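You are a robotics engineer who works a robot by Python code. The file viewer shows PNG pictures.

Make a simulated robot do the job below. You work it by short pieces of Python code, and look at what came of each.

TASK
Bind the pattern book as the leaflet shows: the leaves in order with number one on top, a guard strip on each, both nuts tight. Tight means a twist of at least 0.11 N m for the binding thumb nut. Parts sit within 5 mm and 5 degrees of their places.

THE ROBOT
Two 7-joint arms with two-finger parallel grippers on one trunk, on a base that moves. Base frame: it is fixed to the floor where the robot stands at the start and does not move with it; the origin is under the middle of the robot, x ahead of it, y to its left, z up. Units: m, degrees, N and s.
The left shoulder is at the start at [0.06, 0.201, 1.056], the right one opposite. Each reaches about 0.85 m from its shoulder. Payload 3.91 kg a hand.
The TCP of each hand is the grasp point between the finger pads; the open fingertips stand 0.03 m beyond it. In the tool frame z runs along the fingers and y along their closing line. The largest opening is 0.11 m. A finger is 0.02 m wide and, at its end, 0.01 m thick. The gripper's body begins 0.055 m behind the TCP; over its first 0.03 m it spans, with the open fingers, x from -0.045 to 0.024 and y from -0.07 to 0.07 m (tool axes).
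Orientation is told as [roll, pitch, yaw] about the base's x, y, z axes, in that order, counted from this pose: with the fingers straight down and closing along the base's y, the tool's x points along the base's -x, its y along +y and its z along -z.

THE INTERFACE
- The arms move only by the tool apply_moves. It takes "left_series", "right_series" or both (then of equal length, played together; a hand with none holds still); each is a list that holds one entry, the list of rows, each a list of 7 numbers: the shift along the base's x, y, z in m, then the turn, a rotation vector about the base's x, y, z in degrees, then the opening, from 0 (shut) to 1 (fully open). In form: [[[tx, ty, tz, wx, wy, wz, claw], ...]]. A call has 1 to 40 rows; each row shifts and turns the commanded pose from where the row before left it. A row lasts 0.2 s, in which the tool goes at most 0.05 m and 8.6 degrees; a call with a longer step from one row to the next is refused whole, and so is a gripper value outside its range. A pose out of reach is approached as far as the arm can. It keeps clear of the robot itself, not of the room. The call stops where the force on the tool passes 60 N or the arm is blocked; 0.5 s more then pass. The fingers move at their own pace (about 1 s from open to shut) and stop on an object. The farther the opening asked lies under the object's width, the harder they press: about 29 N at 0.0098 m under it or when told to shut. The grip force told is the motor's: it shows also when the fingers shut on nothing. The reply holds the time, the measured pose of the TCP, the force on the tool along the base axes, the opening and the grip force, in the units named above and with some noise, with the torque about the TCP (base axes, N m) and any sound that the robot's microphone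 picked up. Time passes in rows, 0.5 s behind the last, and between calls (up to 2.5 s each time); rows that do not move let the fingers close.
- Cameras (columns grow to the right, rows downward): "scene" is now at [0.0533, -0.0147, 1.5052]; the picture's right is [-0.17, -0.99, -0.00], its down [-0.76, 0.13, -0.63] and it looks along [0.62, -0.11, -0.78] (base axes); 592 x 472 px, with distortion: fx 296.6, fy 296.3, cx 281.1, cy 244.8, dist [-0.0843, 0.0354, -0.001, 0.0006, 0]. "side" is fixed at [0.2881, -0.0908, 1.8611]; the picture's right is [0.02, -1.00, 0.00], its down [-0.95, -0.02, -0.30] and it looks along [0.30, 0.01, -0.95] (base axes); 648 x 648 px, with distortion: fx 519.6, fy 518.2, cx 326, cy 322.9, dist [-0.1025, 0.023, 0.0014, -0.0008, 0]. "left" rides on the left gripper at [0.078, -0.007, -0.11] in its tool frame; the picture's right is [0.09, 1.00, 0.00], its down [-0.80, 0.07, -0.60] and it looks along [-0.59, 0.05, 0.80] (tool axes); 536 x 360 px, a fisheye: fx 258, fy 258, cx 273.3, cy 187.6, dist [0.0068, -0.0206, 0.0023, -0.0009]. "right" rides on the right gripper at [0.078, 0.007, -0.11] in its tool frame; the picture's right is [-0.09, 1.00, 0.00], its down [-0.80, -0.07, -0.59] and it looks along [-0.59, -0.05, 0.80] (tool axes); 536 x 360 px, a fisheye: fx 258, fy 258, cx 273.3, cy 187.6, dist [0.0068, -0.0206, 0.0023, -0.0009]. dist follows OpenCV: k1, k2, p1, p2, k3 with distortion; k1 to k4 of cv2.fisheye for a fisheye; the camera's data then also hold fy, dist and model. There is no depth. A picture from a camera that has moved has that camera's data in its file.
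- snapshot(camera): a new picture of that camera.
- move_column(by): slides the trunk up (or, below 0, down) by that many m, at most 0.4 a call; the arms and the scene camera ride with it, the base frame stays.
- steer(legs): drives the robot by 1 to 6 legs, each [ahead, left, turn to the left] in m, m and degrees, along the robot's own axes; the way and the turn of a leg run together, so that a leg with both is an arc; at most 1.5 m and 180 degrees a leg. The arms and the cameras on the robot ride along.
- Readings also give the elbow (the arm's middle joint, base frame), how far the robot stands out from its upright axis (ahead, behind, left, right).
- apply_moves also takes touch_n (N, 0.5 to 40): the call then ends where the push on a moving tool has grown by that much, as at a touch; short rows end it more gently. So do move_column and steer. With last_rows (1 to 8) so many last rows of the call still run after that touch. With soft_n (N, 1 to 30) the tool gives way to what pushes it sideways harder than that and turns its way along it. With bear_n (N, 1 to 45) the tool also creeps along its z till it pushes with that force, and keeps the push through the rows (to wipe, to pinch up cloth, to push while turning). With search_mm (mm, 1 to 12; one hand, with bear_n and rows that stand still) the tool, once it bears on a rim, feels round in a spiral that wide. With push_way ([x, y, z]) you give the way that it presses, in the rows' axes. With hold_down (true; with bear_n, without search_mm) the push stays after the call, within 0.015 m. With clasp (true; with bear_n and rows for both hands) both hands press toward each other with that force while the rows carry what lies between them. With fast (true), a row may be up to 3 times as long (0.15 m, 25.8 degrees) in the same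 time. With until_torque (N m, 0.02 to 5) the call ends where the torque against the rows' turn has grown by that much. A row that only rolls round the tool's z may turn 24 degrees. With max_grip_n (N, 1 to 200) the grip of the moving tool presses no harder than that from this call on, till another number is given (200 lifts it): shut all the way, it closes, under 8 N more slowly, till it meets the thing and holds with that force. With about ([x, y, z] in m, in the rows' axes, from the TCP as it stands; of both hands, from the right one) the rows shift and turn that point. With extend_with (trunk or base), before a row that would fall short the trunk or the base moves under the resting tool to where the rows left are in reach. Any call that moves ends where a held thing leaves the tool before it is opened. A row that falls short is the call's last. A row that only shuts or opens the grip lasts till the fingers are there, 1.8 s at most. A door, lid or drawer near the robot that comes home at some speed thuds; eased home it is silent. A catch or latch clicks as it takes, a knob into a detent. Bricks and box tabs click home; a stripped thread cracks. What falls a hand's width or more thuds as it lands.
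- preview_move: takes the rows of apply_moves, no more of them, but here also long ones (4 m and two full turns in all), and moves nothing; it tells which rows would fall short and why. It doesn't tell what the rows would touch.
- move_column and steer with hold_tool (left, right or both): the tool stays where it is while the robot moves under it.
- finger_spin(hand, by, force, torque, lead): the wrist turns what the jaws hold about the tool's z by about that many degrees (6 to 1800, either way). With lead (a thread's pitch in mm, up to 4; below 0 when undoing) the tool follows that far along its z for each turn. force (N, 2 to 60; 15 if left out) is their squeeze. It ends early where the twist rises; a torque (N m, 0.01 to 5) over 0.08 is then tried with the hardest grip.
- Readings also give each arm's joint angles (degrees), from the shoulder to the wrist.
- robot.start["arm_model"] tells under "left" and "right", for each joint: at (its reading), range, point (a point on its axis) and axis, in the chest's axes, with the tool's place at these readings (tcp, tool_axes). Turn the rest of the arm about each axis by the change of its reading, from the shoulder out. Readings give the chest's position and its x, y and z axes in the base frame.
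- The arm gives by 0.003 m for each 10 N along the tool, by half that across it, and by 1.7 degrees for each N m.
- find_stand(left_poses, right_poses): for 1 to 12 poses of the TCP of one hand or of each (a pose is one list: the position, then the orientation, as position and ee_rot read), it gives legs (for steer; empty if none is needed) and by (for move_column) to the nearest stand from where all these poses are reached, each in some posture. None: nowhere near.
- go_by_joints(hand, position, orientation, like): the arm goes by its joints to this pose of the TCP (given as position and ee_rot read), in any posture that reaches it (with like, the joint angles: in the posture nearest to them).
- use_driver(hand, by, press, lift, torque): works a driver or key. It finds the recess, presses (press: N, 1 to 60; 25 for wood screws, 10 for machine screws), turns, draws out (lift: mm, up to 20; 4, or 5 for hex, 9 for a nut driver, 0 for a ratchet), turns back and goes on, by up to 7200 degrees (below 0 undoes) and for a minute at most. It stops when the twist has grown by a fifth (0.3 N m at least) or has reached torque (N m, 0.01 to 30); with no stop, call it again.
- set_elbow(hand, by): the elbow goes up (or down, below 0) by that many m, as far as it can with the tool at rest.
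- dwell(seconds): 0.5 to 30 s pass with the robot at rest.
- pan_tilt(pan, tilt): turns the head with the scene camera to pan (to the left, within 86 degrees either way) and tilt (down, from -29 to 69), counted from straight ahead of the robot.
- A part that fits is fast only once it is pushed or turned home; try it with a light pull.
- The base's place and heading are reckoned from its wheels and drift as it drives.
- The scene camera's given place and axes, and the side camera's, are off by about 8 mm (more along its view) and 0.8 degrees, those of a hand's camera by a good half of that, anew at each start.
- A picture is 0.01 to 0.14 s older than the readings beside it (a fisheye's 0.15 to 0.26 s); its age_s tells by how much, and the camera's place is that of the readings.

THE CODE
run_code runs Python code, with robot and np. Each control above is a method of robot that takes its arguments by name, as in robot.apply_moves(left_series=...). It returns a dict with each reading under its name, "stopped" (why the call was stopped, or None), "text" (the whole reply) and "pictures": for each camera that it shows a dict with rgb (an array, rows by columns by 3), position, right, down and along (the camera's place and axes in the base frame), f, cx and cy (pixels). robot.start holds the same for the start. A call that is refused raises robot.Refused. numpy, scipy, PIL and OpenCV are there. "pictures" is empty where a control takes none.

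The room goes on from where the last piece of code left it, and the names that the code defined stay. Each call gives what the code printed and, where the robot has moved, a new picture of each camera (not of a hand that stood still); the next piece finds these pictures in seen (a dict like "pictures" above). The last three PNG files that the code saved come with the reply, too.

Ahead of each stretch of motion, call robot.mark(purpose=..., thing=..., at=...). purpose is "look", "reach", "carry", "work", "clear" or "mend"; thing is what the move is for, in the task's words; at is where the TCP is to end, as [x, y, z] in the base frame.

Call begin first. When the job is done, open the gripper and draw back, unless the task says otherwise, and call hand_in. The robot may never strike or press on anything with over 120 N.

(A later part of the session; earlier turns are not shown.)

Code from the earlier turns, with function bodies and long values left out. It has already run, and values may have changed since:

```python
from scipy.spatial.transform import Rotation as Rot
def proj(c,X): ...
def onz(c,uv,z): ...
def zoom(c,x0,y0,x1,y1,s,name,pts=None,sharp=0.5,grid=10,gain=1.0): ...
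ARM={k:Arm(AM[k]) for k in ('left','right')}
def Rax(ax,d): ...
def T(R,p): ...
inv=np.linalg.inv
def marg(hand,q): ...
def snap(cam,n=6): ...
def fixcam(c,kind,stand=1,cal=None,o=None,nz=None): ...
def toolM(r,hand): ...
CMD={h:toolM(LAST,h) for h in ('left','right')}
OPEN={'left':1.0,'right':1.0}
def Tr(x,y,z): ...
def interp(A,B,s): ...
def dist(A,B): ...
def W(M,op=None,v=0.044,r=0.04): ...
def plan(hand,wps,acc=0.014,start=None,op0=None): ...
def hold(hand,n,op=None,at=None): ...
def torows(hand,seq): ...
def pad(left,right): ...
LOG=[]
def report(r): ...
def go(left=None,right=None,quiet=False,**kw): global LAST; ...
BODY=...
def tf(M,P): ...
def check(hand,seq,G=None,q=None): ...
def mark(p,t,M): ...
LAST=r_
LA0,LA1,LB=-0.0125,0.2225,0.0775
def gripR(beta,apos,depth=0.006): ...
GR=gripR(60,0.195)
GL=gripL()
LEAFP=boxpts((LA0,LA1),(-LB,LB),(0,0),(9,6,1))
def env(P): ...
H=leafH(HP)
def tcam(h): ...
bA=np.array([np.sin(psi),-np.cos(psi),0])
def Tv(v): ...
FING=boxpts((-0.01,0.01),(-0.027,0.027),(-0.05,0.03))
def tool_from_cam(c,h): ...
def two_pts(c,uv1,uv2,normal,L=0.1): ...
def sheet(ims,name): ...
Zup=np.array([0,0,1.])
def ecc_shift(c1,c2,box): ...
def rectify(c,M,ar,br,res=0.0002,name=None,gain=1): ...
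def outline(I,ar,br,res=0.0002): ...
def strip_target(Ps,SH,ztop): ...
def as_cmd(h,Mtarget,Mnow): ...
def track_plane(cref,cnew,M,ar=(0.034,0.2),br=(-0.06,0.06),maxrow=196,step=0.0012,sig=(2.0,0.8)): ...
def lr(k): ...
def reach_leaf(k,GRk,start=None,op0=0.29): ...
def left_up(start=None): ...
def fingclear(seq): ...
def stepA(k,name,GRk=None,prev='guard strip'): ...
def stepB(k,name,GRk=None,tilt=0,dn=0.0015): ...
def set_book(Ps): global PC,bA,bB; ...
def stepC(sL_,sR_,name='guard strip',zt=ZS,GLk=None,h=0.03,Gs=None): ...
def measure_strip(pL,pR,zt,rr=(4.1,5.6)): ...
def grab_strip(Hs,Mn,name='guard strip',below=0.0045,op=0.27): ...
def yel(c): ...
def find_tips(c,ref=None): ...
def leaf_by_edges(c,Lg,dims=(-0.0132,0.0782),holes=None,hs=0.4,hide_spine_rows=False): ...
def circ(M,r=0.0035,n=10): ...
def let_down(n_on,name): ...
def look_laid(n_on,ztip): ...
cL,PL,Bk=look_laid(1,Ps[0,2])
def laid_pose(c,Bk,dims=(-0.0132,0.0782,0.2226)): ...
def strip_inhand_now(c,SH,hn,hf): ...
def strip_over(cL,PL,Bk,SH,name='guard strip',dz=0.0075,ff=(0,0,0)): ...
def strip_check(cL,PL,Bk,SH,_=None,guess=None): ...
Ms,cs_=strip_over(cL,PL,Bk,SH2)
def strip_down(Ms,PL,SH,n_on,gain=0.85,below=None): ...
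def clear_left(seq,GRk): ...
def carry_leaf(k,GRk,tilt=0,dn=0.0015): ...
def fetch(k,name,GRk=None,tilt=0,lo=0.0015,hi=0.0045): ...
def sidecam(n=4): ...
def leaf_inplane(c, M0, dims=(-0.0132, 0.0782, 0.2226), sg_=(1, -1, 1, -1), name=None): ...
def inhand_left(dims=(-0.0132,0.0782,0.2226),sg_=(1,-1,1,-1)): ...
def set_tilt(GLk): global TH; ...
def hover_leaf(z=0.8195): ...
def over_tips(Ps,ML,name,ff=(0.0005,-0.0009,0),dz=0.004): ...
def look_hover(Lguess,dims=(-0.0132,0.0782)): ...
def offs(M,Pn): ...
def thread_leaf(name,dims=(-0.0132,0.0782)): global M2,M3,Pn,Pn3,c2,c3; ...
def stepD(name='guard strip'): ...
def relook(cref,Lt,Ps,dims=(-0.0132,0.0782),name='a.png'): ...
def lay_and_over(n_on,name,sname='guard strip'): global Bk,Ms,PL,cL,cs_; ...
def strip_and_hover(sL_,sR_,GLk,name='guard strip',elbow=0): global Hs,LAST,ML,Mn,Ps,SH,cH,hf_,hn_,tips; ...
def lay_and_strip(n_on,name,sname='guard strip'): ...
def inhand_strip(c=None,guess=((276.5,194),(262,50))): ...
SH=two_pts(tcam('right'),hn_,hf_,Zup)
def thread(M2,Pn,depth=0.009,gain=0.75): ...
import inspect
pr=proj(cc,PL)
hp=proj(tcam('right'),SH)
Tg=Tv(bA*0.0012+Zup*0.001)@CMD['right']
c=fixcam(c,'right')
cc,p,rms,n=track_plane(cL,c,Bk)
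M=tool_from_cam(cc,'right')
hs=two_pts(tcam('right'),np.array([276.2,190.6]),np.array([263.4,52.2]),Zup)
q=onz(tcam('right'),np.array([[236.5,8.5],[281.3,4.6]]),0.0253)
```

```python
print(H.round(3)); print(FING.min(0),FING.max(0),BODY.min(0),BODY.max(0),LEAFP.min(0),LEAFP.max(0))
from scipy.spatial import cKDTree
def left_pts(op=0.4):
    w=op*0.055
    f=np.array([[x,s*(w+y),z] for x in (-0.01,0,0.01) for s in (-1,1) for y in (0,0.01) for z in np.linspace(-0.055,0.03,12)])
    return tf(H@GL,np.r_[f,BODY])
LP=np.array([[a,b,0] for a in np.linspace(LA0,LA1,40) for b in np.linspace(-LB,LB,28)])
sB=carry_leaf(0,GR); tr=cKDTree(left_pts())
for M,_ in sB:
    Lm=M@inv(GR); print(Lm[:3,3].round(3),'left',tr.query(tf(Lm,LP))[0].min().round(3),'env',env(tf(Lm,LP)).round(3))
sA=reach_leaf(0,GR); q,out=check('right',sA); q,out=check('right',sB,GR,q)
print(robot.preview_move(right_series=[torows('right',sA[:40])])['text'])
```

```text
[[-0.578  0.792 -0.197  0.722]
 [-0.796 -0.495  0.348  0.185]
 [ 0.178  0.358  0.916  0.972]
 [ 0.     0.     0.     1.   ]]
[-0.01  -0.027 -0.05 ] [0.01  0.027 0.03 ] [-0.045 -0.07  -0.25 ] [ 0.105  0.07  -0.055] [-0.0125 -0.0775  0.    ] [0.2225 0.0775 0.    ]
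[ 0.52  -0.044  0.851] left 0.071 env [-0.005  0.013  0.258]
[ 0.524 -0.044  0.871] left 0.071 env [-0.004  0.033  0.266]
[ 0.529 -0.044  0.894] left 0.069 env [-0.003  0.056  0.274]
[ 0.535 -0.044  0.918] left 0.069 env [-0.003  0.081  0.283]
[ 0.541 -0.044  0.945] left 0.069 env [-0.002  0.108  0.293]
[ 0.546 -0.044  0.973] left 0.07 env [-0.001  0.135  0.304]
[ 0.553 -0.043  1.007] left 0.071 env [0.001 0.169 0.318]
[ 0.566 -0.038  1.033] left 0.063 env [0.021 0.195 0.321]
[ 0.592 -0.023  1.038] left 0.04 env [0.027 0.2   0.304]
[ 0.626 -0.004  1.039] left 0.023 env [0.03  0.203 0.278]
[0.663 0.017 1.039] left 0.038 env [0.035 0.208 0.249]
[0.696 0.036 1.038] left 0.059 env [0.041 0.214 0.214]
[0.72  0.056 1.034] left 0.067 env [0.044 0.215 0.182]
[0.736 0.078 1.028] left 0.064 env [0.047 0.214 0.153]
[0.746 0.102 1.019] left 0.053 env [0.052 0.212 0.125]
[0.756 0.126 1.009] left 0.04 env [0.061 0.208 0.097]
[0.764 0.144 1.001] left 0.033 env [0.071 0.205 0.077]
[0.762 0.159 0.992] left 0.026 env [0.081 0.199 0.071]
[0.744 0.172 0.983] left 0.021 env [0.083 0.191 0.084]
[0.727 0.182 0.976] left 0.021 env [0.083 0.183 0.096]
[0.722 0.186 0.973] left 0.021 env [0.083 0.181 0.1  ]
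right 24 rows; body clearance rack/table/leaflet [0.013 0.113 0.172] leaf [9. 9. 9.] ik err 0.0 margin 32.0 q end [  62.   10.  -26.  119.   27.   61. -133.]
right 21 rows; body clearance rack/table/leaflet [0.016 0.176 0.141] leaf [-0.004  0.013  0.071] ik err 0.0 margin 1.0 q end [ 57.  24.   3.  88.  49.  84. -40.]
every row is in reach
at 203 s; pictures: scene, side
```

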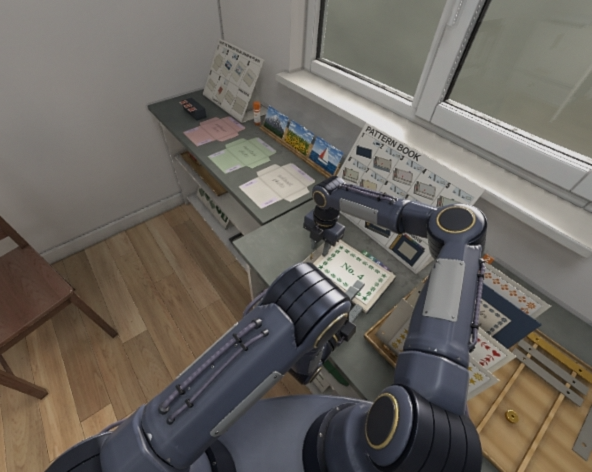

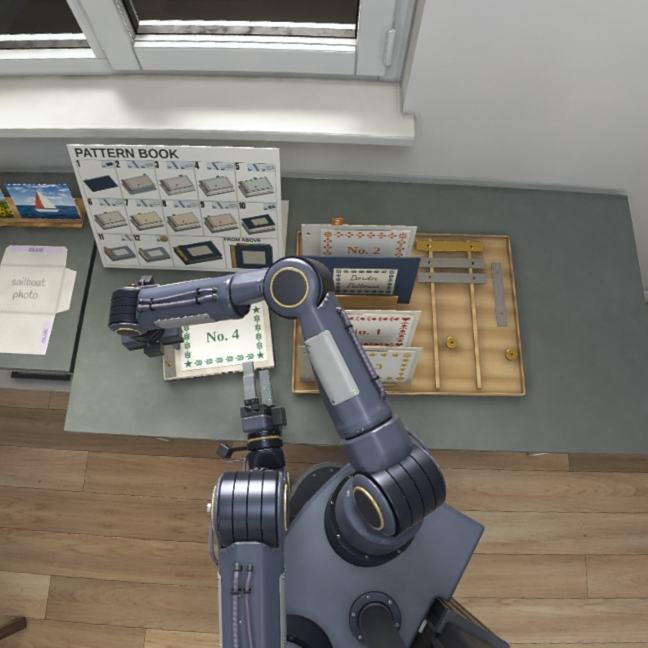

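```python
def carry_leaf(k,GRk,tilt=0,dn=0.0015):
    Lr=lr(k); G=Lr@GRk
    tl_=lambda h_,t_: Lr@Tr(0,h_-LB,0.002)@T(Rax([1,0,0],t_),[0,0,0])@Tr(0,LB,0)
    top=tl_(0.197,tilt)@Tr(0,0,0.006)@GRk; pre=H@Tr(0,0.06,dn)@GRk
    wp=[W(tl_(0.045,tilt*0.3)@GRk,0,v=0.03,r=0.02),W(tl_(0.1,tilt*0.8)@GRk,0,r=0.03),W(top,0,r=0.03)]
    if k<3: wp.append(W(Tr(0.023*(3-k),-0.012*(3-k),0.004*(3-k))@interp(top,pre,0.5),0,r=0.06))
    wp+=[W(pre,0,r=0.02),W(H@Tr(0,0,dn)@GRk,0,v=0.025)]
    return plan('right',wp,start=G,op0=0)
def trace(hand,seq,q=None):
    q=np.array(LAST[hand+'_joint angles']) if q is None else q; Ct=T(np.array(LAST['chest axes']).T,LAST['chest position']); Q=[]
    for M,op in seq:
        Mc=inv(Ct)@M; q,e=ARM[hand].ik(Mc[:3,3],Mc[:3,:3],q,it=14); Q.append(q.copy())
    return np.array(Q)
sB=carry_leaf(0,GR); Q=trace('right',sA+sB)
for (M,_),q in zip(sB,Q[len(sA):]):
    Lm=M@inv(GR); print(Lm[:3,3].round(3),'left',tr.query(tf(Lm,LP))[0].min().round(3),'env',env(tf(Lm,LP)).round(3),q.round(),marg('right',q).round())
print(robot.preview_move(right_series=[torows('right',sA[1::2]+sB)])['text'])
```

```text
[ 0.52  -0.044  0.85 ] left 0.071 env [-0.005  0.012  0.257] [  62.    9.  -26.  119.   27.   62. -132.] [ 67.  93. 121.  33. 137.  45.  40.]
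[ 0.523 -0.044  0.869] left 0.071 env [-0.004  0.031  0.265] [  60.    6.  -27.  118.   25.   65. -128.] [ 69.  90. 120.  34. 139.  42.  44.]
[ 0.528 -0.044  0.891] left 0.069 env [-0.003  0.053  0.273] [  58.    3.  -28.  116.   23.   69. -125.] [ 71.  87. 119.  36. 141.  38.  47.]
[ 0.534 -0.044  0.914] left 0.069 env [-0.003  0.076  0.281] [  55.    0.  -29.  114.   21.   72. -121.] [ 74.  84. 118.  38. 143.  35.  51.]
[ 0.54  -0.044  0.939] left 0.069 env [-0.002  0.102  0.291] [  52.   -2.  -30.  111.   20.   76. -117.] [ 77.  82. 117.  41. 144.  31.  55.]
[ 0.545 -0.044  0.965] left 0.07 env [-0.001  0.128  0.301] [  49.   -5.  -31.  108.   18.   80. -113.] [ 80.  79. 116.  44. 146.  27.  59.]
[ 0.551 -0.044  0.997] left 0.071 env [0.001 0.159 0.314] [  45.   -7.  -32.  104.   17.   85. -109.] [ 84.  77. 115.  48. 147.  22.  63.]
[ 0.559 -0.042  1.025] left 0.069 env [0.014 0.187 0.323] [  42.   -8.  -34.   99.   16.   90. -105.] [ 87.  76. 113.  53. 148.  17.  67.]
[ 0.583 -0.032  1.038] left 0.052 env [0.026 0.2   0.311] [  40.   -4.  -35.   94.   19.   94. -100.] [ 89.  80. 112.  58. 145.  13.  72.]
[ 0.613 -0.019  1.039] left 0.034 env [0.028 0.202 0.287] [ 41.   2. -36.  88.  24.  97. -96.] [ 88.  86. 111.  64. 140.  10.  76.]
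[ 0.65  -0.004  1.039] left 0.039 env [0.032 0.206 0.258] [ 43.   9. -35.  82.  29. 102. -91.] [ 86.  93. 112.  70. 135.   5.  81.]
[0.687 0.01  1.039] left 0.06 env [0.038 0.211 0.225] [ 47.  16. -32.  75.  34. 106. -83.] [ 82. 100. 115.  73. 130.   1.  89.]
[0.715 0.027 1.037] left 0.076 env [0.042 0.215 0.193] [ 51.  20. -27.  69.  38. 108. -75.] [ 78.  98. 120.  67. 126.  -1.  97.]
[0.734 0.048 1.032] left 0.08 env [0.045 0.215 0.164] [ 53.  23. -22.  67.  41. 108. -66.] [ 76.  95. 125.  65. 123.  -1. 106.]
[0.745 0.073 1.025] left 0.071 env [0.048 0.214 0.138] [ 54.  25. -17.  68.  43. 106. -58.] [ 75.  93. 130.  66. 121.   1. 114.]
[0.753 0.1   1.016] left 0.057 env [0.054 0.211 0.112] [ 55.  26. -13.  70.  45. 103. -50.] [ 74.  92. 134.  68. 119.   4. 122.]
[0.761 0.126 1.007] left 0.041 env [0.063 0.207 0.089] [ 55.  27.  -8.  72.  47.  99. -44.] [ 74.  91. 139.  70. 117.   8. 128.]
[0.766 0.145 0.999] left 0.033 env [0.073 0.204 0.074] [ 56.  28.  -4.  73.  49.  96. -39.] [ 73.  90. 143.  71. 115.  11. 133.]
[0.76  0.161 0.991] left 0.024 env [0.082 0.198 0.072] [ 57.  27.  -1.  77.  49.  92. -37.] [ 72.  91. 146.  75. 115.  15. 135.]
[0.742 0.173 0.982] left 0.021 env [0.083 0.19  0.085] [ 57.  26.   1.  82.  49.  88. -38.] [ 72.  92. 146.  70. 115.  19. 134.]
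[0.727 0.182 0.976] left 0.021 env [0.083 0.183 0.096] [ 57.  25.   3.  86.  49.  85. -39.] [ 72.  93. 144.  66. 115.  22. 133.]
[0.722 0.186 0.973] left 0.021 env [0.083 0.181 0.1  ] [ 58.  24.   4.  88.  48.  83. -40.] [ 71.  94. 143.  64. 116.  24. 132.]
every row is in reach
at 203 s; pictures: scene, side
```

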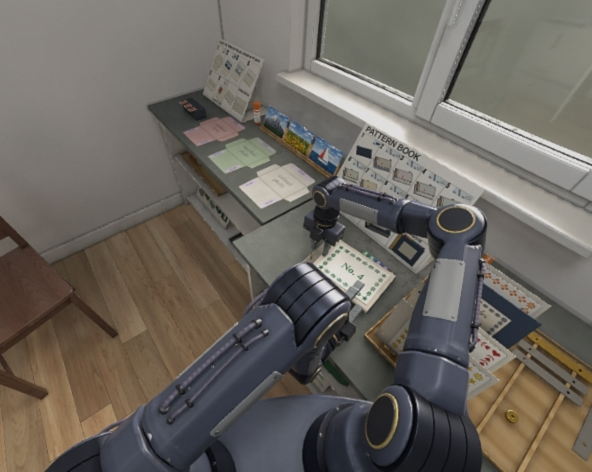

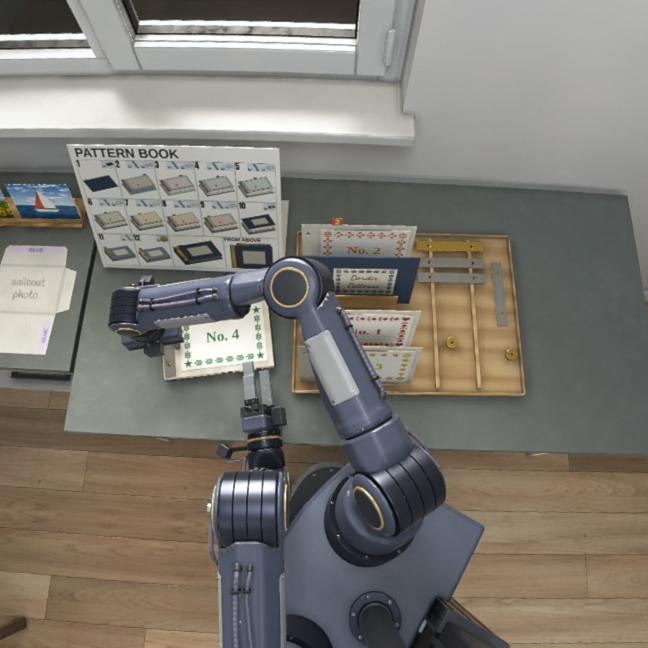

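```python
def stepA(k,name,GRk=None,prev='guard strip'):
    GRk=GR if GRk is None else GRk
    if OPEN['right']<0.2:
        mark('clear',prev,CMD['right']); go(right=hold('right',1,0.29),quiet=True)
    sA=reach_leaf(k,GRk); sA=sA+hold('right',4,0,at=sA[-1][0])
    i0=next(i for i,(M,_) in enumerate(sA) if M[1,3]<-0.1); sL=hold('left',i0)+left_up()
    mark('reach',name,sA[-1][0]); r=go(right=sA,left=sL)
    return r
ok=fetch(0,'leaf number 3'); print(ok)
if ok: GLk=inhand_left(); print(GLk.round(4))
```

```text
left [0.5117, 0.0708, 0.938] err mm [-42.4   6.5 -44.1] deg [ 1.44 11.08 21.09] F [0.3, -0.3, 0.5] T [0.0, 0.03, -0.02] open 0.0659 0.0 q [-56, 82, -22, 98, -21, -88, -62]
right [0.5583, -0.264, 0.9845] err mm [ 20.  -28.3  70.4] deg [-0.26 -0.38  1.68] F [-0.1, 0.7, 0.6] T [0.01, 0.03, 0.02] open 0.0236 0.0 q [130, 89, 137, 110, -57, 115, -35]
t 208.6 chest [0.0806, -0.1551, 1.0562] stopped: None ['right hand out of reach, approached as far as the arm can: row 19 (row 19: joint 1, 6 at its end (1 is at the shoulder); short by 0.003 m and 0.0 degrees)', "left joints allow a turn about the tool's z of: [100.0, -320.0]", "right joints allow a turn about the tool's z of: [200.0, -130.0]"]
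CHECK grasp
False
at 209 s; pictures: scene, right, left, side
```

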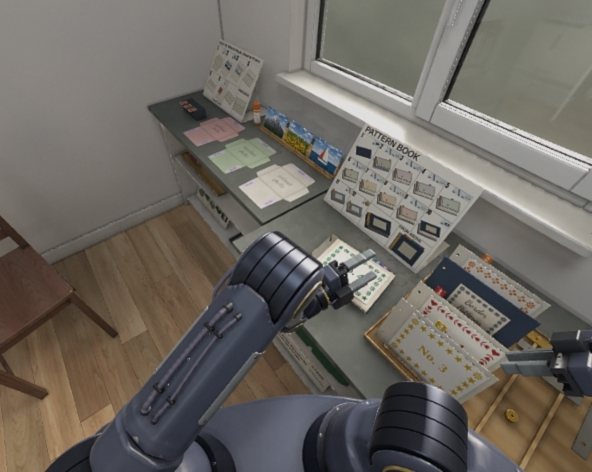

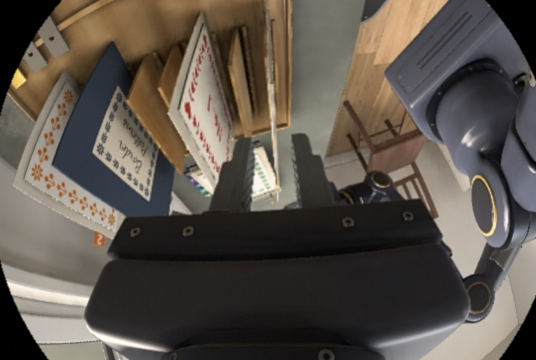

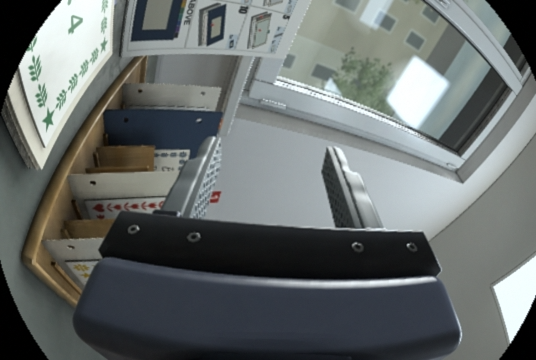

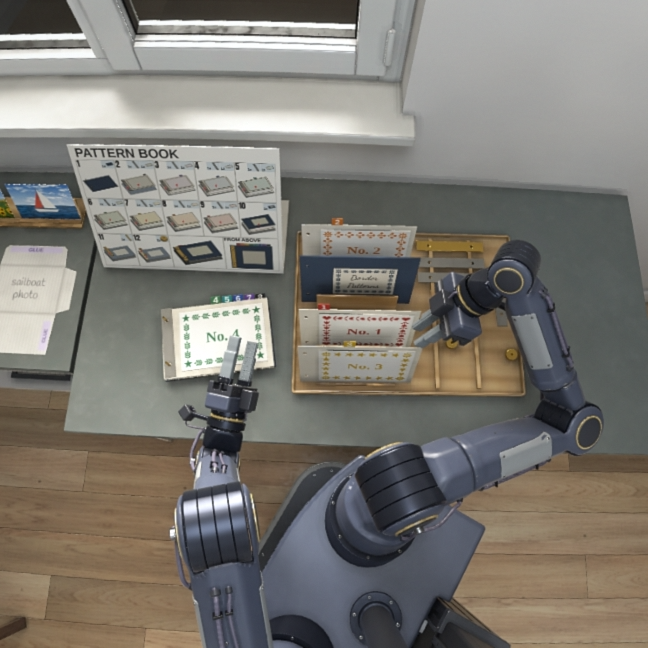

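```python
print(LAST['text'])
for t,cm,r in LOG[-40:]:
    print(round(t,1),np.round(r['right_position'],3),np.round(r['right_joint angles']),np.round(r['right_elbow'],3))
print([ (j['range']) for j in robot.start['arm_model']['right']['joints']] if 'joints' in robot.start['arm_model']['right'] else robot.start['arm_model']['right'])
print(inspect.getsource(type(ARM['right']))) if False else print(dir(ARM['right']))
```

```text
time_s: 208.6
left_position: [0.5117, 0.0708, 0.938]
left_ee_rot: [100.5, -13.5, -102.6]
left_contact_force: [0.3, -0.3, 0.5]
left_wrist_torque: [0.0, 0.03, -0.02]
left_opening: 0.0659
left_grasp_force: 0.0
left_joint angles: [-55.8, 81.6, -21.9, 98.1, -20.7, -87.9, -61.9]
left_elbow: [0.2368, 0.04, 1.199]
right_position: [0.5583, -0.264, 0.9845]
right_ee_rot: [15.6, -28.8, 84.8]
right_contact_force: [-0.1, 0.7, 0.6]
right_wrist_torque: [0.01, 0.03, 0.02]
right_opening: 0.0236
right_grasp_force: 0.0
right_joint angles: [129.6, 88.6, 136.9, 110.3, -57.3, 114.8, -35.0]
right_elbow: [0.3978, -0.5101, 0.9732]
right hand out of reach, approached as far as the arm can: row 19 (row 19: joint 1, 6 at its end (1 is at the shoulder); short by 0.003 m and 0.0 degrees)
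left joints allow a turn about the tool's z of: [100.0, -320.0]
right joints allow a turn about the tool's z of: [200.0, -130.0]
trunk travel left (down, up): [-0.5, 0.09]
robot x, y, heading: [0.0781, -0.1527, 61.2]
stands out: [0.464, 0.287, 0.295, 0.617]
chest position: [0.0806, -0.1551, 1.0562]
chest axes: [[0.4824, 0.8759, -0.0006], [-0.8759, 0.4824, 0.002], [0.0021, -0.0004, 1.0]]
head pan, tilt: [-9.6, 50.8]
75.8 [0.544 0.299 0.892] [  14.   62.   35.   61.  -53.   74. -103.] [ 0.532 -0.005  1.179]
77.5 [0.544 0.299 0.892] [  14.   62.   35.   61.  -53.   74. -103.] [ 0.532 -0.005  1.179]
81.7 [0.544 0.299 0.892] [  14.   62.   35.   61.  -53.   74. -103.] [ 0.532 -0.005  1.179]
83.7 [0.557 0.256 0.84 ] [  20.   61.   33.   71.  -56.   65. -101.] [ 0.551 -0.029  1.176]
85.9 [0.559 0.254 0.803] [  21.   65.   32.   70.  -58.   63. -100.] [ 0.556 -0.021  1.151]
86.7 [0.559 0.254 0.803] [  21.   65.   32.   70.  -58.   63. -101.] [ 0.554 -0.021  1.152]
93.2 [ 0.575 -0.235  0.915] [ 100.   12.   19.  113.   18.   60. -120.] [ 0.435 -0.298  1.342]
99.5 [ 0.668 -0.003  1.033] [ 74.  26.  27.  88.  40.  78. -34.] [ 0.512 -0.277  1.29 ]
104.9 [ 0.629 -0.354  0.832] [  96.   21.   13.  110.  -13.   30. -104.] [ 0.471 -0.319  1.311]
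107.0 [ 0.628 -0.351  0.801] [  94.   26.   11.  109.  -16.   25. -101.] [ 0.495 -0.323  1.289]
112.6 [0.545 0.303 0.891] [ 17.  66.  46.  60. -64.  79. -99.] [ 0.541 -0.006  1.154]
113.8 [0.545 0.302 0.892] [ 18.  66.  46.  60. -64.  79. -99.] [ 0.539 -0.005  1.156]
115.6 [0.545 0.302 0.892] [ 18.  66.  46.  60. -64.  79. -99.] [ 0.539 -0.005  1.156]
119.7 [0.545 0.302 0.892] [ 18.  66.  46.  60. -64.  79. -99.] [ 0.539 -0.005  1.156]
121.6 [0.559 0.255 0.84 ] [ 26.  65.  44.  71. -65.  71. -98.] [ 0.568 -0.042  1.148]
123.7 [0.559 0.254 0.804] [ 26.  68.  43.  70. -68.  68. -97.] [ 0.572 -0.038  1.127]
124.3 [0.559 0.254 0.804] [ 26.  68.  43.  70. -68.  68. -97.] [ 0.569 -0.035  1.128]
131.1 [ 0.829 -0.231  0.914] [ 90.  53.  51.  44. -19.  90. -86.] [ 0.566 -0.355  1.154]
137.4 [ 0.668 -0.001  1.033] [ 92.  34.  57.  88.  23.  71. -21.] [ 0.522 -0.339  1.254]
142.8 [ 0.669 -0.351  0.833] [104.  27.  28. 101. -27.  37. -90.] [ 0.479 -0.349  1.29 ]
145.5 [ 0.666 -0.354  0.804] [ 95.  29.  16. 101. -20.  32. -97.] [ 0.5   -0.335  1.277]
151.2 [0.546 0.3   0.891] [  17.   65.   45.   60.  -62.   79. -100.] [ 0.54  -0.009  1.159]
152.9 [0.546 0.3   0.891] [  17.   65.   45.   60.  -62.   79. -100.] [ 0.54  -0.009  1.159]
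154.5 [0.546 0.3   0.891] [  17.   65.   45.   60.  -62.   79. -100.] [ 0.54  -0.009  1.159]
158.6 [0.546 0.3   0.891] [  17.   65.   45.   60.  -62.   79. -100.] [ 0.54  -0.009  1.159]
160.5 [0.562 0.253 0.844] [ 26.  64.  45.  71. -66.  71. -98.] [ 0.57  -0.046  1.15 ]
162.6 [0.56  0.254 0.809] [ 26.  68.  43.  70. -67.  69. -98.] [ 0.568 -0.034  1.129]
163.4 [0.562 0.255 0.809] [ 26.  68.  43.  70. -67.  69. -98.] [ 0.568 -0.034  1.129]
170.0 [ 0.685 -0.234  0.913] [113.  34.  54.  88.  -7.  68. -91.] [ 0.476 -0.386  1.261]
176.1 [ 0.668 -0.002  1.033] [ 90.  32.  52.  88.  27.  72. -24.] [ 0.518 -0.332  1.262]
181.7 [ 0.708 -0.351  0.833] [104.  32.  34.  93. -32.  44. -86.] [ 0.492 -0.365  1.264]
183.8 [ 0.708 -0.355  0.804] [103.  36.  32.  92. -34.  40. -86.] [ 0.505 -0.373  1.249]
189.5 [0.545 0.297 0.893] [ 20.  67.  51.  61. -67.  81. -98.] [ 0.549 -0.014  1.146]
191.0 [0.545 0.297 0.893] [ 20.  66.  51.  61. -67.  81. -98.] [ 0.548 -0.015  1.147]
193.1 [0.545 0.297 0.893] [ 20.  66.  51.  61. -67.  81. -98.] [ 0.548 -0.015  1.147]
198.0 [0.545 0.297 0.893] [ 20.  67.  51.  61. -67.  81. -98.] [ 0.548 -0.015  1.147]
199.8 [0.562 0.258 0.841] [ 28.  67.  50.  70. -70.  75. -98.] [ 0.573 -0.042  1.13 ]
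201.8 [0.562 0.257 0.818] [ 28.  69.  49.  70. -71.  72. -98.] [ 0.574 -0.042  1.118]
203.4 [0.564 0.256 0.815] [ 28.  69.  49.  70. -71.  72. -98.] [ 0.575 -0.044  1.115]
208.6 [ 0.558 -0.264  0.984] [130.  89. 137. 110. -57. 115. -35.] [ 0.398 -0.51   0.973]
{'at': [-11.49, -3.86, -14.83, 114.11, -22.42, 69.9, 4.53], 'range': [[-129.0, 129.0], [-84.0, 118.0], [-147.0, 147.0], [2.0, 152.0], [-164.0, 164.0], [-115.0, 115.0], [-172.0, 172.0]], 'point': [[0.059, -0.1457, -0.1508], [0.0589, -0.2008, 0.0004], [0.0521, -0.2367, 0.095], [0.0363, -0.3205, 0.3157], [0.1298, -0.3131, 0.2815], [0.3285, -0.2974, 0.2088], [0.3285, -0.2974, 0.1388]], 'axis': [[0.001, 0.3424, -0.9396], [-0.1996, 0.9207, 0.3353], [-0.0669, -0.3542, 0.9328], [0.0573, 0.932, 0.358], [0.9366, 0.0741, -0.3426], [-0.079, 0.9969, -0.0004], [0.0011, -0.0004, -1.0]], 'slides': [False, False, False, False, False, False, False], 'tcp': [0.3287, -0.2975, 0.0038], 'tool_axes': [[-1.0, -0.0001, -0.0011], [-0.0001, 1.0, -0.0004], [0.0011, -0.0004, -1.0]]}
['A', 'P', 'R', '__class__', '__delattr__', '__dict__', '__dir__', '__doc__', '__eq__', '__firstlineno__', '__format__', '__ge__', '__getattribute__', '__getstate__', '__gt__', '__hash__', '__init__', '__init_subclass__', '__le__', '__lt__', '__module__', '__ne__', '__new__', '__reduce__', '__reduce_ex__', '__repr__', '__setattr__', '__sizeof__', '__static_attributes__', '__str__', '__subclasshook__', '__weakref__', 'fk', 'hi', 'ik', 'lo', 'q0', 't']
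at 209 s; pictures: none, as the robot has not moved
```

```python
A_=ARM['right']; q=np.array(LAST['right_joint angles']); Ct=T(np.array(LAST['chest axes']).T,LAST['chest position'])
out=A_.fk(q); print([np.shape(o) for o in out])
```

```text
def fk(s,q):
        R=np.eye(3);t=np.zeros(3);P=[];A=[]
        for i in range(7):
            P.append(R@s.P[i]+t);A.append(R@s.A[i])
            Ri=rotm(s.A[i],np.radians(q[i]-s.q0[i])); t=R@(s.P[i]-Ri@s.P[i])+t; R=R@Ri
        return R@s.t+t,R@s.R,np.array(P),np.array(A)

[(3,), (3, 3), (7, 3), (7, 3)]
at 209 s; pictures: none, as the robot has not moved
```

```python
def swivel(hand,q,sgn,n=60,st=4):
    A_=ARM[hand]; t0,R0,_,_=A_.fk(q); q=np.array(q,float); prev=None; out=[]
    for i in range(n):
        t,Rc,P,A=A_.fk(q); J=np.r_[np.cross(A,t-P).T,0.2*A.T]; v=np.linalg.svd(J)[2][-1]
        if prev is None:
            dz=A_.fk(q+v)[2][3][2]-P[3][2]; v=v*np.sign(dz)*sgn
        elif v@prev<0: v=-v
        prev=v; q=q+v*st
        for k in range(4):
            t,Rc,P,A=A_.fk(q); e=np.r_[t0-t,0.2*Rot.from_matrix(R0@Rc.T).as_rotvec()]; J=np.r_[np.cross(A,t-P).T,0.2*A.T]; q=q+np.degrees(np.linalg.pinv(J)@e)
        out.append((q.copy(),tf(Ct,[A_.fk(q)[2][3]])[0]))
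    return out
print(tf(Ct,[A_.fk(q)[2][3]]))
for q_,e_ in swivel('right',q,1,70,6)[::3]: print(q_.round(),e_.round(3),marg('right',q_).min().round())
```

```text
[[ 0.3976 -0.5084  0.9742]]
[132.  86. 134. 110. -56. 112. -37.] [ 0.389 -0.516  0.991] -5.0
[139.  78. 127. 110. -51. 103. -44.] [ 0.364 -0.529  1.046] -10.0
[145.  69. 120. 110. -45.  94. -52.] [ 0.345 -0.53   1.105] -16.0
[150.  60. 114. 110. -38.  87. -60.] [ 0.332 -0.517  1.164] -21.0
[155.  51. 109. 110. -30.  80. -70.] [ 0.326 -0.494  1.219] -26.0
[159.  41. 104. 110. -22.  76. -79.] [ 0.328 -0.461  1.267] -30.0
[162.  32.  99. 110. -12.  73. -90.] [ 0.335 -0.422  1.306] -33.0
[ 164.   23.   94.  110.   -3.   71. -100.] [ 0.348 -0.378  1.337] -35.0
[ 164.   14.   87.  110.    6.   72. -111.] [ 0.365 -0.332  1.357] -35.0
[ 158.    7.   76.  110.   13.   73. -118.] [ 0.38  -0.297  1.366] -29.0
[ 148.    4.   62.  110.   16.   74. -121.] [ 0.387 -0.281  1.368] -19.0
[ 135.    3.   49.  110.   17.   74. -123.] [ 0.391 -0.274  1.369] -6.0
[ 123.    3.   36.  110.   18.   74. -124.] [ 0.393 -0.269  1.369] 6.0
[ 111.    2.   23.  110.   19.   74. -124.] [ 0.395 -0.266  1.369] 18.0
[  98.    2.   10.  110.   19.   75. -125.] [ 0.396 -0.264  1.369] 31.0
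[  86.    2.   -2.  110.   20.   75. -125.] [ 0.397 -0.261  1.369] 32.0
[  73.    2.  -15.  110.   20.   75. -126.] [ 0.398 -0.259  1.369] 32.0
[  61.    2.  -28.  110.   21.   75. -126.] [ 0.4   -0.256  1.369] 32.0
[  48.    3.  -41.  110.   21.   75. -127.] [ 0.402 -0.253  1.369] 32.0
[  36.    3.  -54.  110.   22.   76. -128.] [ 0.404 -0.248  1.369] 31.0
[  24.    5.  -67.  110.   24.   77. -130.] [ 0.409 -0.238  1.368] 30.0
[  14.    9.  -80.  110.   27.   79. -134.] [ 0.421 -0.217  1.365] 28.0
[  11.   18.  -90.  110.   34.   83. -142.] [ 0.447 -0.175  1.352] 24.0
[  13.   28.  -97.  110.   42.   90. -151.] [ 0.477 -0.132  1.325] 17.0
at 209 s; pictures: none, as the robot has not moved
```

```python
print(GR.round(3),GL.round(3))
q0=np.array(LAST['right_joint angles'])
def ik_free(hand,M,q):
    A_=ARM[hand]; Mc=inv(Ct)@M; q=np.array(q,float)
    for k in range(60):
        t,Rc,P,A=A_.fk(q); e=np.r_[Mc[:3,3]-t,0.2*Rot.from_matrix(Mc[:3,:3]@Rc.T).as_rotvec()]; J=np.r_[np.cross(A,t-P).T,0.2*A.T]
        dq=J.T@np.linalg.solve(J@J.T+1e-5*np.eye(6),e); m=np.abs(dq).max(); q=q+np.degrees(dq*min(1,0.15/max(m,1e-9)))
    return q,np.linalg.norm(e)
def manifold(hand,M,q,n1=45,n2=15):
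    q,e=ik_free(hand,M,q); return swivel(hand,q,-1,n2,4)[::-1]+[(q,tf(Ct,[ARM[hand].fk(q)[2][3]])[0])]+swivel(hand,q,1,n1,4)
b0=np.degrees(np.arctan2(-GR[1,2],-GR[0,2])); print('beta',b0)
for beta in (b0-30,b0-20,b0-10,b0,b0+10,b0+20,b0+30,b0+45):
    G=lr(0)@gripR(beta,0.195); mf=manifold('right',G,q0)
    lowb=[(marg('right',q_).min(),q_,e_) for q_,e_ in mf if q_[1]>40]; m,q_,e_=max(lowb,key=lambda x:x[0])
    print(round(beta),'best margin elbow-out',round(m,1),q_.round(),e_.round(2),'max q1',max(q_[0] for q_,_ in mf).round())
# max q1 over the swivel along the way that the hand came
for i in range(6,24):
    M=sA[i][0]; qq=ik_free('right',M,q0 if i>12 else np.array([70,80,90,90,-60,100,-60.]))[0]; mf=manifold('right',M,qq,40,5)
    print(i,M[:3,3].round(3),'max q1',max(q_[0] for q_,_ in mf).round())
```

```text
[[ 0.866  0.    -0.5    0.192]
 [-0.5    0.    -0.866  0.072]
 [ 0.     1.    -0.     0.   ]
 [ 0.     0.     0.     1.   ]] [[-1.     0.    -0.     0.195]
 [-0.     0.     1.    -0.07 ]
 [ 0.     1.     0.     0.   ]
 [ 0.     0.     0.     1.   ]]
beta 59.99999999999999
30 best margin elbow-out -2.2 [131. 120. 139. 114. -60. 108. -40.] [ 0.32 -0.44  0.82] max q1 154.0
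40 best margin elbow-out -3.0 [132. 112. 135. 116. -62. 108. -39.] [ 0.34 -0.47  0.86] max q1 153.0
50 best margin elbow-out -3.2 [131. 106. 133. 118. -65. 110. -36.] [ 0.36 -0.48  0.88] max q1 153.0
60 best margin elbow-out -2.9 [131.  99. 129. 119. -67. 110. -34.] [ 0.37 -0.5   0.92] max q1 152.0
70 best margin elbow-out -2.2 [131.  89. 123. 121. -68. 107. -33.] [ 0.39 -0.51  0.97] max q1 150.0
80 best margin elbow-out -0.6 [130.  81. 119. 122. -69. 107. -31.] [ 0.41 -0.51  1.02] max q1 146.0
90 best margin elbow-out 0.9 [128.  70. 112. 123. -69. 104. -29.] [ 0.43 -0.5   1.08] max q1 140.0
105 best margin elbow-out 6.4 [123.  55. 101. 124. -69. 100. -26.] [ 0.46 -0.47  1.16] max q1 126.0
6 [0.571 0.203 0.982] max q1 41.0
7 [0.57  0.167 0.994] max q1 48.0
8 [0.569 0.125 0.997] max q1 57.0
9 [0.568 0.083 1.   ] max q1 67.0
10 [0.566 0.042 1.003] max q1 78.0
11 [ 0.565 -0.     1.006] max q1 92.0
12 [ 0.564 -0.042  1.009] max q1 108.0
13 [ 0.562 -0.084  1.011] max q1 152.0
14 [ 0.561 -0.126  1.01 ] max q1 172.0
15 [ 0.56  -0.168  1.005] max q1 179.0
16 [ 0.558 -0.209  0.997] max q1 179.0
17 [ 0.557 -0.245  0.99 ] max q1 168.0
18 [ 0.556 -0.268  0.983] max q1 164.0
19 [ 0.551 -0.266  0.965] max q1 161.0
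20 [ 0.547 -0.257  0.949] max q1 158.0
21 [ 0.544 -0.248  0.934] max q1 155.0
22 [ 0.54  -0.239  0.92 ] max q1 153.0
23 [ 0.538 -0.236  0.914] max q1 152.0
at 209 s; pictures: none, as the robot has not moved
```

```python
for h in ('left','right'): CMD[h]=toolM(LAST,h)
OPEN['left']=0.6; OPEN['right']=0.22
res=[]
for beta in (90,100,110,120):
  for back in (0.05,0.07):
    for lean in (0,10,20):
        G=lr(0)@gripR(beta,0.195); M=G@Tr(0,0,-back); M=T(Rax(lr(0)[:3,0],lean)@M[:3,:3],M[:3,3])
        mf=manifold('right',M,q0,45,10); mq=max(q_[0] for q_,_ in mf)
        print(beta,back,lean,M[:3,3].round(3),M[:3,2].round(2),'max q1',round(mq),'clear',env(tf(M,BODY))[0].round(3),env(tf(M,FING))[0].round(3))
```

```text
90 0.05 0 [ 0.55  -0.239  0.962] [-0.24 -0.   -0.97] max q1 204 clear 0.062 -0.01
90 0.05 10 [ 0.55  -0.239  0.962] [-0.07 -0.   -1.  ] max q1 219 clear 0.076 -0.006
90 0.05 20 [ 0.55  -0.239  0.962] [ 0.1   0.   -0.99] max q1 226 clear 0.082 -0.004
90 0.07 0 [ 0.555 -0.238  0.981] [-0.24 -0.   -0.97] max q1 213 clear 0.082 0.01
90 0.07 10 [ 0.555 -0.238  0.981] [-0.07 -0.   -1.  ] max q1 225 clear 0.095 0.013
90 0.07 20 [ 0.555 -0.238  0.981] [ 0.1   0.   -0.99] max q1 231 clear 0.101 0.014
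100 0.05 0 [ 0.55  -0.231  0.961] [-0.24 -0.18 -0.96] max q1 197 clear 0.053 -0.012
100 0.05 10 [ 0.55  -0.231  0.961] [-0.07 -0.17 -0.98] max q1 218 clear 0.067 -0.008
100 0.05 20 [ 0.55  -0.231  0.961] [ 0.11 -0.17 -0.98] max q1 228 clear 0.072 -0.006
100 0.07 0 [ 0.555 -0.227  0.98 ] [-0.24 -0.18 -0.96] max q1 208 clear 0.072 0.007
100 0.07 10 [ 0.555 -0.227  0.98 ] [-0.07 -0.17 -0.98] max q1 224 clear 0.086 0.011
100 0.07 20 [ 0.555 -0.227  0.98 ] [ 0.11 -0.17 -0.98] max q1 233 clear 0.091 0.012
110 0.05 0 [ 0.549 -0.224  0.959] [-0.22 -0.35 -0.91] max q1 123 clear 0.042 -0.014
110 0.05 10 [ 0.549 -0.224  0.959] [-0.06 -0.34 -0.94] max q1 207 clear 0.055 -0.01
110 0.05 20 [ 0.549 -0.224  0.959] [ 0.1  -0.34 -0.93] max q1 221 clear 0.06 -0.008
110 0.07 0 [ 0.554 -0.217  0.978] [-0.22 -0.35 -0.91] max q1 125 clear 0.06 0.004
110 0.07 10 [ 0.554 -0.217  0.978] [-0.06 -0.34 -0.94] max q1 214 clear 0.073 0.008
110 0.07 20 [ 0.554 -0.217  0.978] [ 0.1  -0.34 -0.93] max q1 226 clear 0.078 0.009
120 0.05 0 [ 0.549 -0.217  0.956] [-0.2  -0.5  -0.84] max q1 108 clear 0.028 -0.016
120 0.05 10 [ 0.549 -0.217  0.956] [-0.05 -0.5  -0.86] max q1 112 clear 0.04 -0.013
120 0.05 20 [ 0.549 -0.217  0.956] [ 0.1  -0.5  -0.86] max q1 120 clear 0.046 -0.011
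120 0.07 0 [ 0.553 -0.207  0.973] [-0.2  -0.5  -0.84] max q1 107 clear 0.044 0.0
120 0.07 10 [ 0.553 -0.207  0.973] [-0.05 -0.5  -0.86] max q1 112 clear 0.057 0.004
120 0.07 20 [ 0.553 -0.207  0.973] [ 0.1  -0.5  -0.86] max q1 202 clear 0.062 0.005
at 209 s; pictures: none, as the robot has not moved
```

```python
for beta,lean,off in [(90,-20,(0.02,0.03,0)),(100,-15,(0.01,0.02,0)),(100,-10,(0.0,0.04,0)),(105,-10,(0.0,0.02,0)),(80,-15,(0.04,0.07,0)),(90,-10,(0.02,0.06,0)),(115,0,(0,0,0)),(112,-5,(0,0,0.005))]:
    G=lr(0)@gripR(beta,0.195); M=G@Tr(0,0,-0.078); M=T(Rax(lr(0)[:3,0],lean)@M[:3,:3],M[:3,3]+off)
    mf=manifold('right',M,q0,45,10); mq=max(q_[0] for q_,_ in mf)
    top=max(mf,key=lambda x:x[1][2])
    print(beta,lean,M[:3,3].round(3),M[:3,2].round(2),'max q1',round(mq),'clear',env(tf(M,BODY))[0].round(3),env(tf(M,FING))[0].round(3),'dist',round(dist(CMD['right'],M),3),round(dist(M,lr(0)@GR),3),'top',top[0].round(),top[1].round(3))
```

```text
90 -20 [ 0.577 -0.208  0.989] [-0.56 -0.01 -0.83] max q1 117 clear 0.059 0.013 dist 0.203 0.207 top [ 61.  11.   3. 100.  -9.  86. -82.] [ 0.448 -0.253  1.348]
100 -15 [ 0.567 -0.206  0.988] [-0.47 -0.18 -0.86] max q1 115 clear 0.059 0.012 dist 0.241 0.245 top [ 54.   8.   3. 105. -18.  82. -74.] [ 0.432 -0.249  1.357]
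100 -10 [ 0.557 -0.186  0.988] [-0.4  -0.18 -0.9 ] max q1 116 clear 0.066 0.012 dist 0.233 0.237 top [ 56.   5.  10. 110. -18.  78. -68.] [ 0.415 -0.253  1.364]
105 -10 [ 0.556 -0.2    0.987] [-0.39 -0.26 -0.88] max q1 115 clear 0.06 0.011 dist 0.261 0.265 top [ 52.   5.   6. 110. -23.  79. -67.] [ 0.417 -0.25   1.363]
80 -15 [ 0.597 -0.181  0.988] [-0.48  0.17 -0.86] max q1 118 clear 0.062 0.012 dist 0.141 0.143 top [ 68.  11.  10.  98.  -1.  82. -83.] [ 0.446 -0.261  1.347]
90 -10 [ 0.577 -0.178  0.989] [-0.41 -0.01 -0.91] max q1 119 clear 0.075 0.015 dist 0.178 0.182 top [ 65.   6.  14. 105. -10.  77. -75.] [ 0.421 -0.258  1.36 ]
115 0 [ 0.555 -0.208  0.982] [-0.21 -0.43 -0.88] max q1 115 clear 0.059 0.009 dist 0.313 0.316 top [ 47.   3.   7. 117. -35.  74. -53.] [ 0.404 -0.252  1.368]
112 -5 [ 0.555 -0.211  0.989] [-0.3  -0.38 -0.88] max q1 116 clear 0.062 0.014 dist 0.296 0.3 top [ 50.   4.   8. 114. -31.  78. -60.] [ 0.407 -0.252  1.367]
at 209 s; pictures: none, as the robot has not moved
```

```python
G=lr(0)@gripR(80,0.195); M=G@Tr(0,0,-0.078); Mm=T(Rax(lr(0)[:3,0],-15)@M[:3,:3],M[:3,3]+(0.042,0.075,0.008))
print('max q1',max(q_[0] for q_,_ in manifold('right',Mm,q0,45,10)))
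sR=plan('right',[W(Mm,0.22)]); sL=plan('left',[W(H@GL,0.4)])
print(min(env(tf(M,FING))[0] for M,_ in sR),min(env(tf(M,BODY))[0] for M,_ in sR))
l_,r_=pad(sL,sR); p_=robot.preview_move(left_series=[torows('left',l_)],right_series=[torows('right',r_)]); print(p_['text'])
if 'every row' in p_['text']:
    mark('mend','leaf number 3',Mm); r=go(left=sL,right=sR); print(r['right_elbow'])
    r=robot.set_elbow(hand='right',by=0.36); LAST=r; report(r); print(r['text'])
```

```text
max q1 117.51869653201253
0.012183814841460805 0.06879869116955818
every row is in reach
left [0.5545, 0.0623, 0.9834] err mm [ 0.4 -2.   1.3] deg [ 0.11 -0.13  0.31] F [0.1, -0.2, 1.0] T [-0.02, -0.03, 0.0] open 0.0449 0.0 q [-51, 86, -25, 77, -38, -95, -48]
right [0.5981, -0.1773, 0.9956] err mm [-0.9 -1.3 -0.4] deg [ 0.05 -0.18 -0.09] F [0.5, 0.4, 0.2] T [-0.05, 0.0, 0.01] open 0.0236 0.1 q [114, 58, 107, 98, -46, 106, -32]
t 211.2 chest [0.0799, -0.155, 1.0577] stopped: None ["left joints allow a turn about the tool's z of: [150.0, -230.0]", "right joints allow a turn about the tool's z of: [250.0, -140.0]"]
[0.4945, -0.4489, 1.1362]
left [0.5546, 0.0623, 0.9834] err mm [ 0.5 -2.   1.3] deg [ 0.11 -0.13  0.31] F [-0.4, -0.1, -0.2] T [-0.02, 0.0, 0.0] open 0.0449 0.0 q [-51, 86, -25, 77, -38, -94, -48]
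right [0.598, -0.1768, 0.9957] err mm [-1.  -0.8 -0.3] deg [ 0.15 -0.18 -0.09] F [0.0, -0.1, -1.0] T [-0.01, 0.0, 0.02] open 0.0236 0.1 q [84, 11, 30, 98, -4, 83, -80]
t 213.7 chest [0.0807, -0.1544, 1.0552] stopped: None ['right hand out of reach, approached as far as the arm can: row 1']
time_s: 213.7
left_position: [0.5546, 0.0623, 0.9834]
left_ee_rot: [111.4, -10.1, -125.7]
left_contact_force: [-0.4, -0.1, -0.2]
left_wrist_torque: [-0.02, 0.0, 0.0]
left_opening: 0.0449
left_grasp_force: 0.0
left_joint angles: [-51.1, 86.1, -25.1, 76.9, -38.1, -94.5, -48.2]
left_elbow: [0.2423, 0.0663, 1.1677]
right_position: [0.598, -0.1768, 0.9957]
right_ee_rot: [29.2, -8.9, 85.9]
right_contact_force: [0.0, -0.1, -1.0]
right_wrist_torque: [-0.01, 0.0, 0.02]
right_opening: 0.0236
right_grasp_force: 0.1
right_joint angles: [83.7, 11.3, 29.6, 98.1, -3.6, 82.8, -79.5]
right_elbow: [0.4409, -0.2771, 1.344]
right hand out of reach, approached as far as the arm can: row 1
trunk travel left (down, up): [-0.5, 0.09]
robot x, y, heading: [0.0781, -0.1527, 61.2]
stands out: [0.527, 0.287, 0.296, 0.633]
chest position: [0.0807, -0.1544, 1.0552]
chest axes: [[0.4824, 0.8759, -0.0014], [-0.8759, 0.4824, 0.0019], [0.0024, 0.0003, 1.0]]
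head pan, tilt: [-9.6, 50.8]
at 214 s; pictures: scene, right, left, side
```

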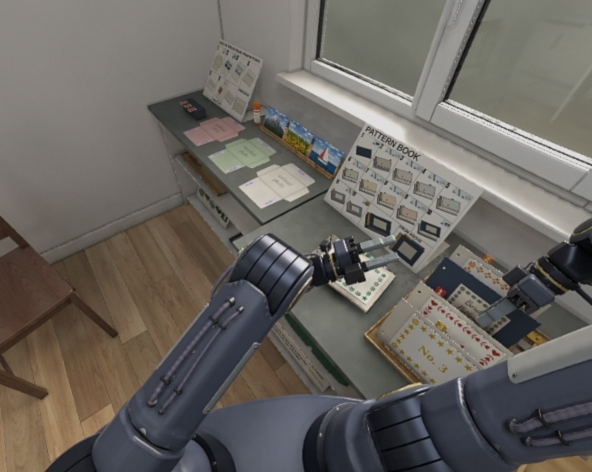

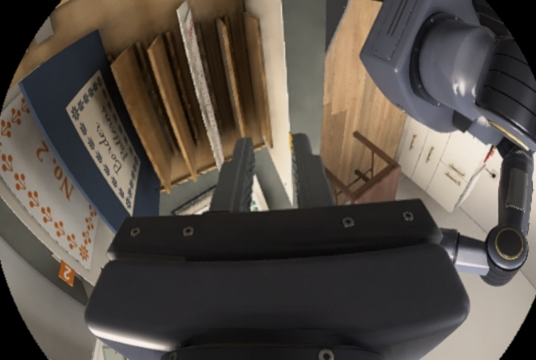

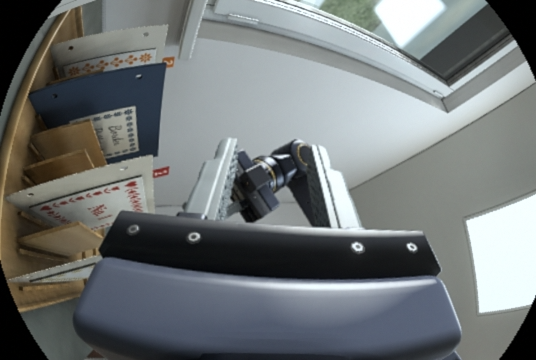

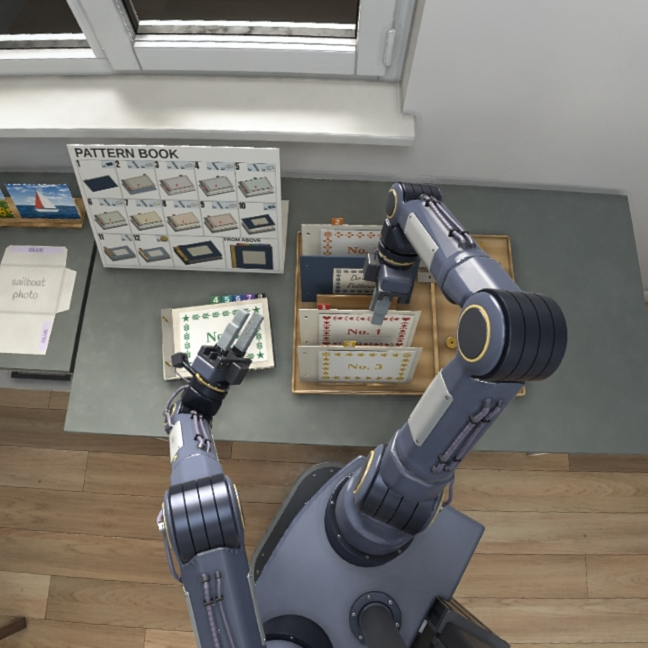

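```python
for t,cm,r in LOG:
    if np.linalg.norm(cm['left'][:3,3]-(H@GL)[:3,3])<1e-4: print(round(t),((np.array(r['left_position'])-cm['left'][:3,3])*1000).round(1))
# take over the offset that came from restarting at a reading
CMD['left']=Tv(np.array([0.4,-1.4,0.9])/1000)@CMD['left']; CMD['right']=Tv(np.array([-0.6,-0.7,-0.2])/1000)@CMD['right']
G=lr(0)@GR; pre=G@Tr(0,0,-0.082)
sA=plan('right',[W(pre,0.22,r=0.018),W(G,0.22,v=0.018)]); print(min(env(tf(M,FING))[0] for M,_ in sA[:5]))
sA=sA+hold('right',4,0,at=G); sL=[(interp(CMD['left'],H@GL,0.5),0.4),(H@GL,0.4)]
p_=robot.preview_move(right_series=[torows('right',sA)]); print(p_['text'])
if 'every row' in p_['text']:
    mark('reach','leaf number 3',G); r=go(right=sA,left=sL)
    ok=not r['stopped'] and 0.0015<r['right_opening']<0.0045 and np.linalg.norm(r['right_contact_force'])<8 and 'out of reach' not in r['text']
    print(ok)
    if ok:
        r=stepB(0,'leaf number 3')
        if r and not r['stopped']: GLk=inhand_left(); print(GLk.round(4))
```

```text
13 [-1.9 -1.3  1.6]
17 [ 1.1 -0.2 -0.2]
19 [ 0.8 -0.4  0.3]
55 [-1.2  0.9 -1.1]
61 [-0.9  1.2 -1.2]
93 [-0.4  0.3 -0. ]
100 [-0.2 -0.1  0.3]
131 [-0.2  2.1 -0.7]
137 [0.8 1.6 0.3]
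170 [-0.9  0.7 -0. ]
176 [ 1.1  0.4 -1. ]
209 [-42.4   6.5 -44.1]
211 [ 0.4 -2.   1.3]
0.011369723390379116
every row is in reach
left [0.5535, 0.0637, 0.9833] err mm [-0.6 -0.6  1.2] deg [ 0.11 -0.13  0.31] F [-0.9, 0.4, 0.0] T [-0.06, 0.04, 0.04] open 0.0449 0.1 q [-51, 86, -25, 77, -38, -94, -48]
right [0.5371, -0.2346, 0.914] err mm [-1.2  1.1 -0.1] deg [-0.03 -0.05 -0.23] F [-0.2, -0.5, -0.3] T [-0.04, 0.0, 0.01] open 0.0026 28.9 q [101, 9, 17, 120, 20, 58, -125]
t 217.5 chest [0.0805, -0.1545, 1.0552] stopped: None ['left_mean force: [0.08, -0.23, 0.31]', 'right_mean force: [0.11, 0.02, 0.26]', "left joints allow a turn about the tool's z of: [150.0, -230.0]", "right joints allow a turn about the tool's z of: [300.0, -50.0]"]
True
left [0.5538, 0.0635, 0.9831] err mm [-0.3 -0.8  1. ] deg [-0.15 -0.31  0.16] F [-1.0, 0.2, -0.5] T [-0.1, -0.15, -0.04] open 0.0024 28.8 q [-51, 86, -25, 77, -38, -95, -48]
right [0.6677, -0.0021, 1.0324] err mm [-0.3  1.3 -0.4] deg [-0.37 -0.04 -0.05] F [0.7, 0.1, -0.7] T [0.02, 0.06, -0.06] open 0.0026 29.2 q [74, 26, 26, 88, 40, 78, -34]
t 223.8 chest [0.081, -0.1542, 1.0554] stopped: None ['left_mean force: [-1.07, 0.36, 0.13]', 'right_mean force: [0.97, -0.17, -0.57]', "left joints allow a turn about the tool's z of: [150.0, -230.0]", "right joints allow a turn about the tool's z of: [210.0, -210.0]"]
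in-plane mm,mm,deg [-0.05 -0.29  0.19] fit 0.68
[[-1.     -0.      0.0047  0.1941]
 [ 0.0047  0.      1.     -0.0683]
 [ 0.      1.     -0.      0.0003]
 [ 0.      0.      0.      1.    ]]
at 224 s; pictures: scene, right, left, side, b.png
```

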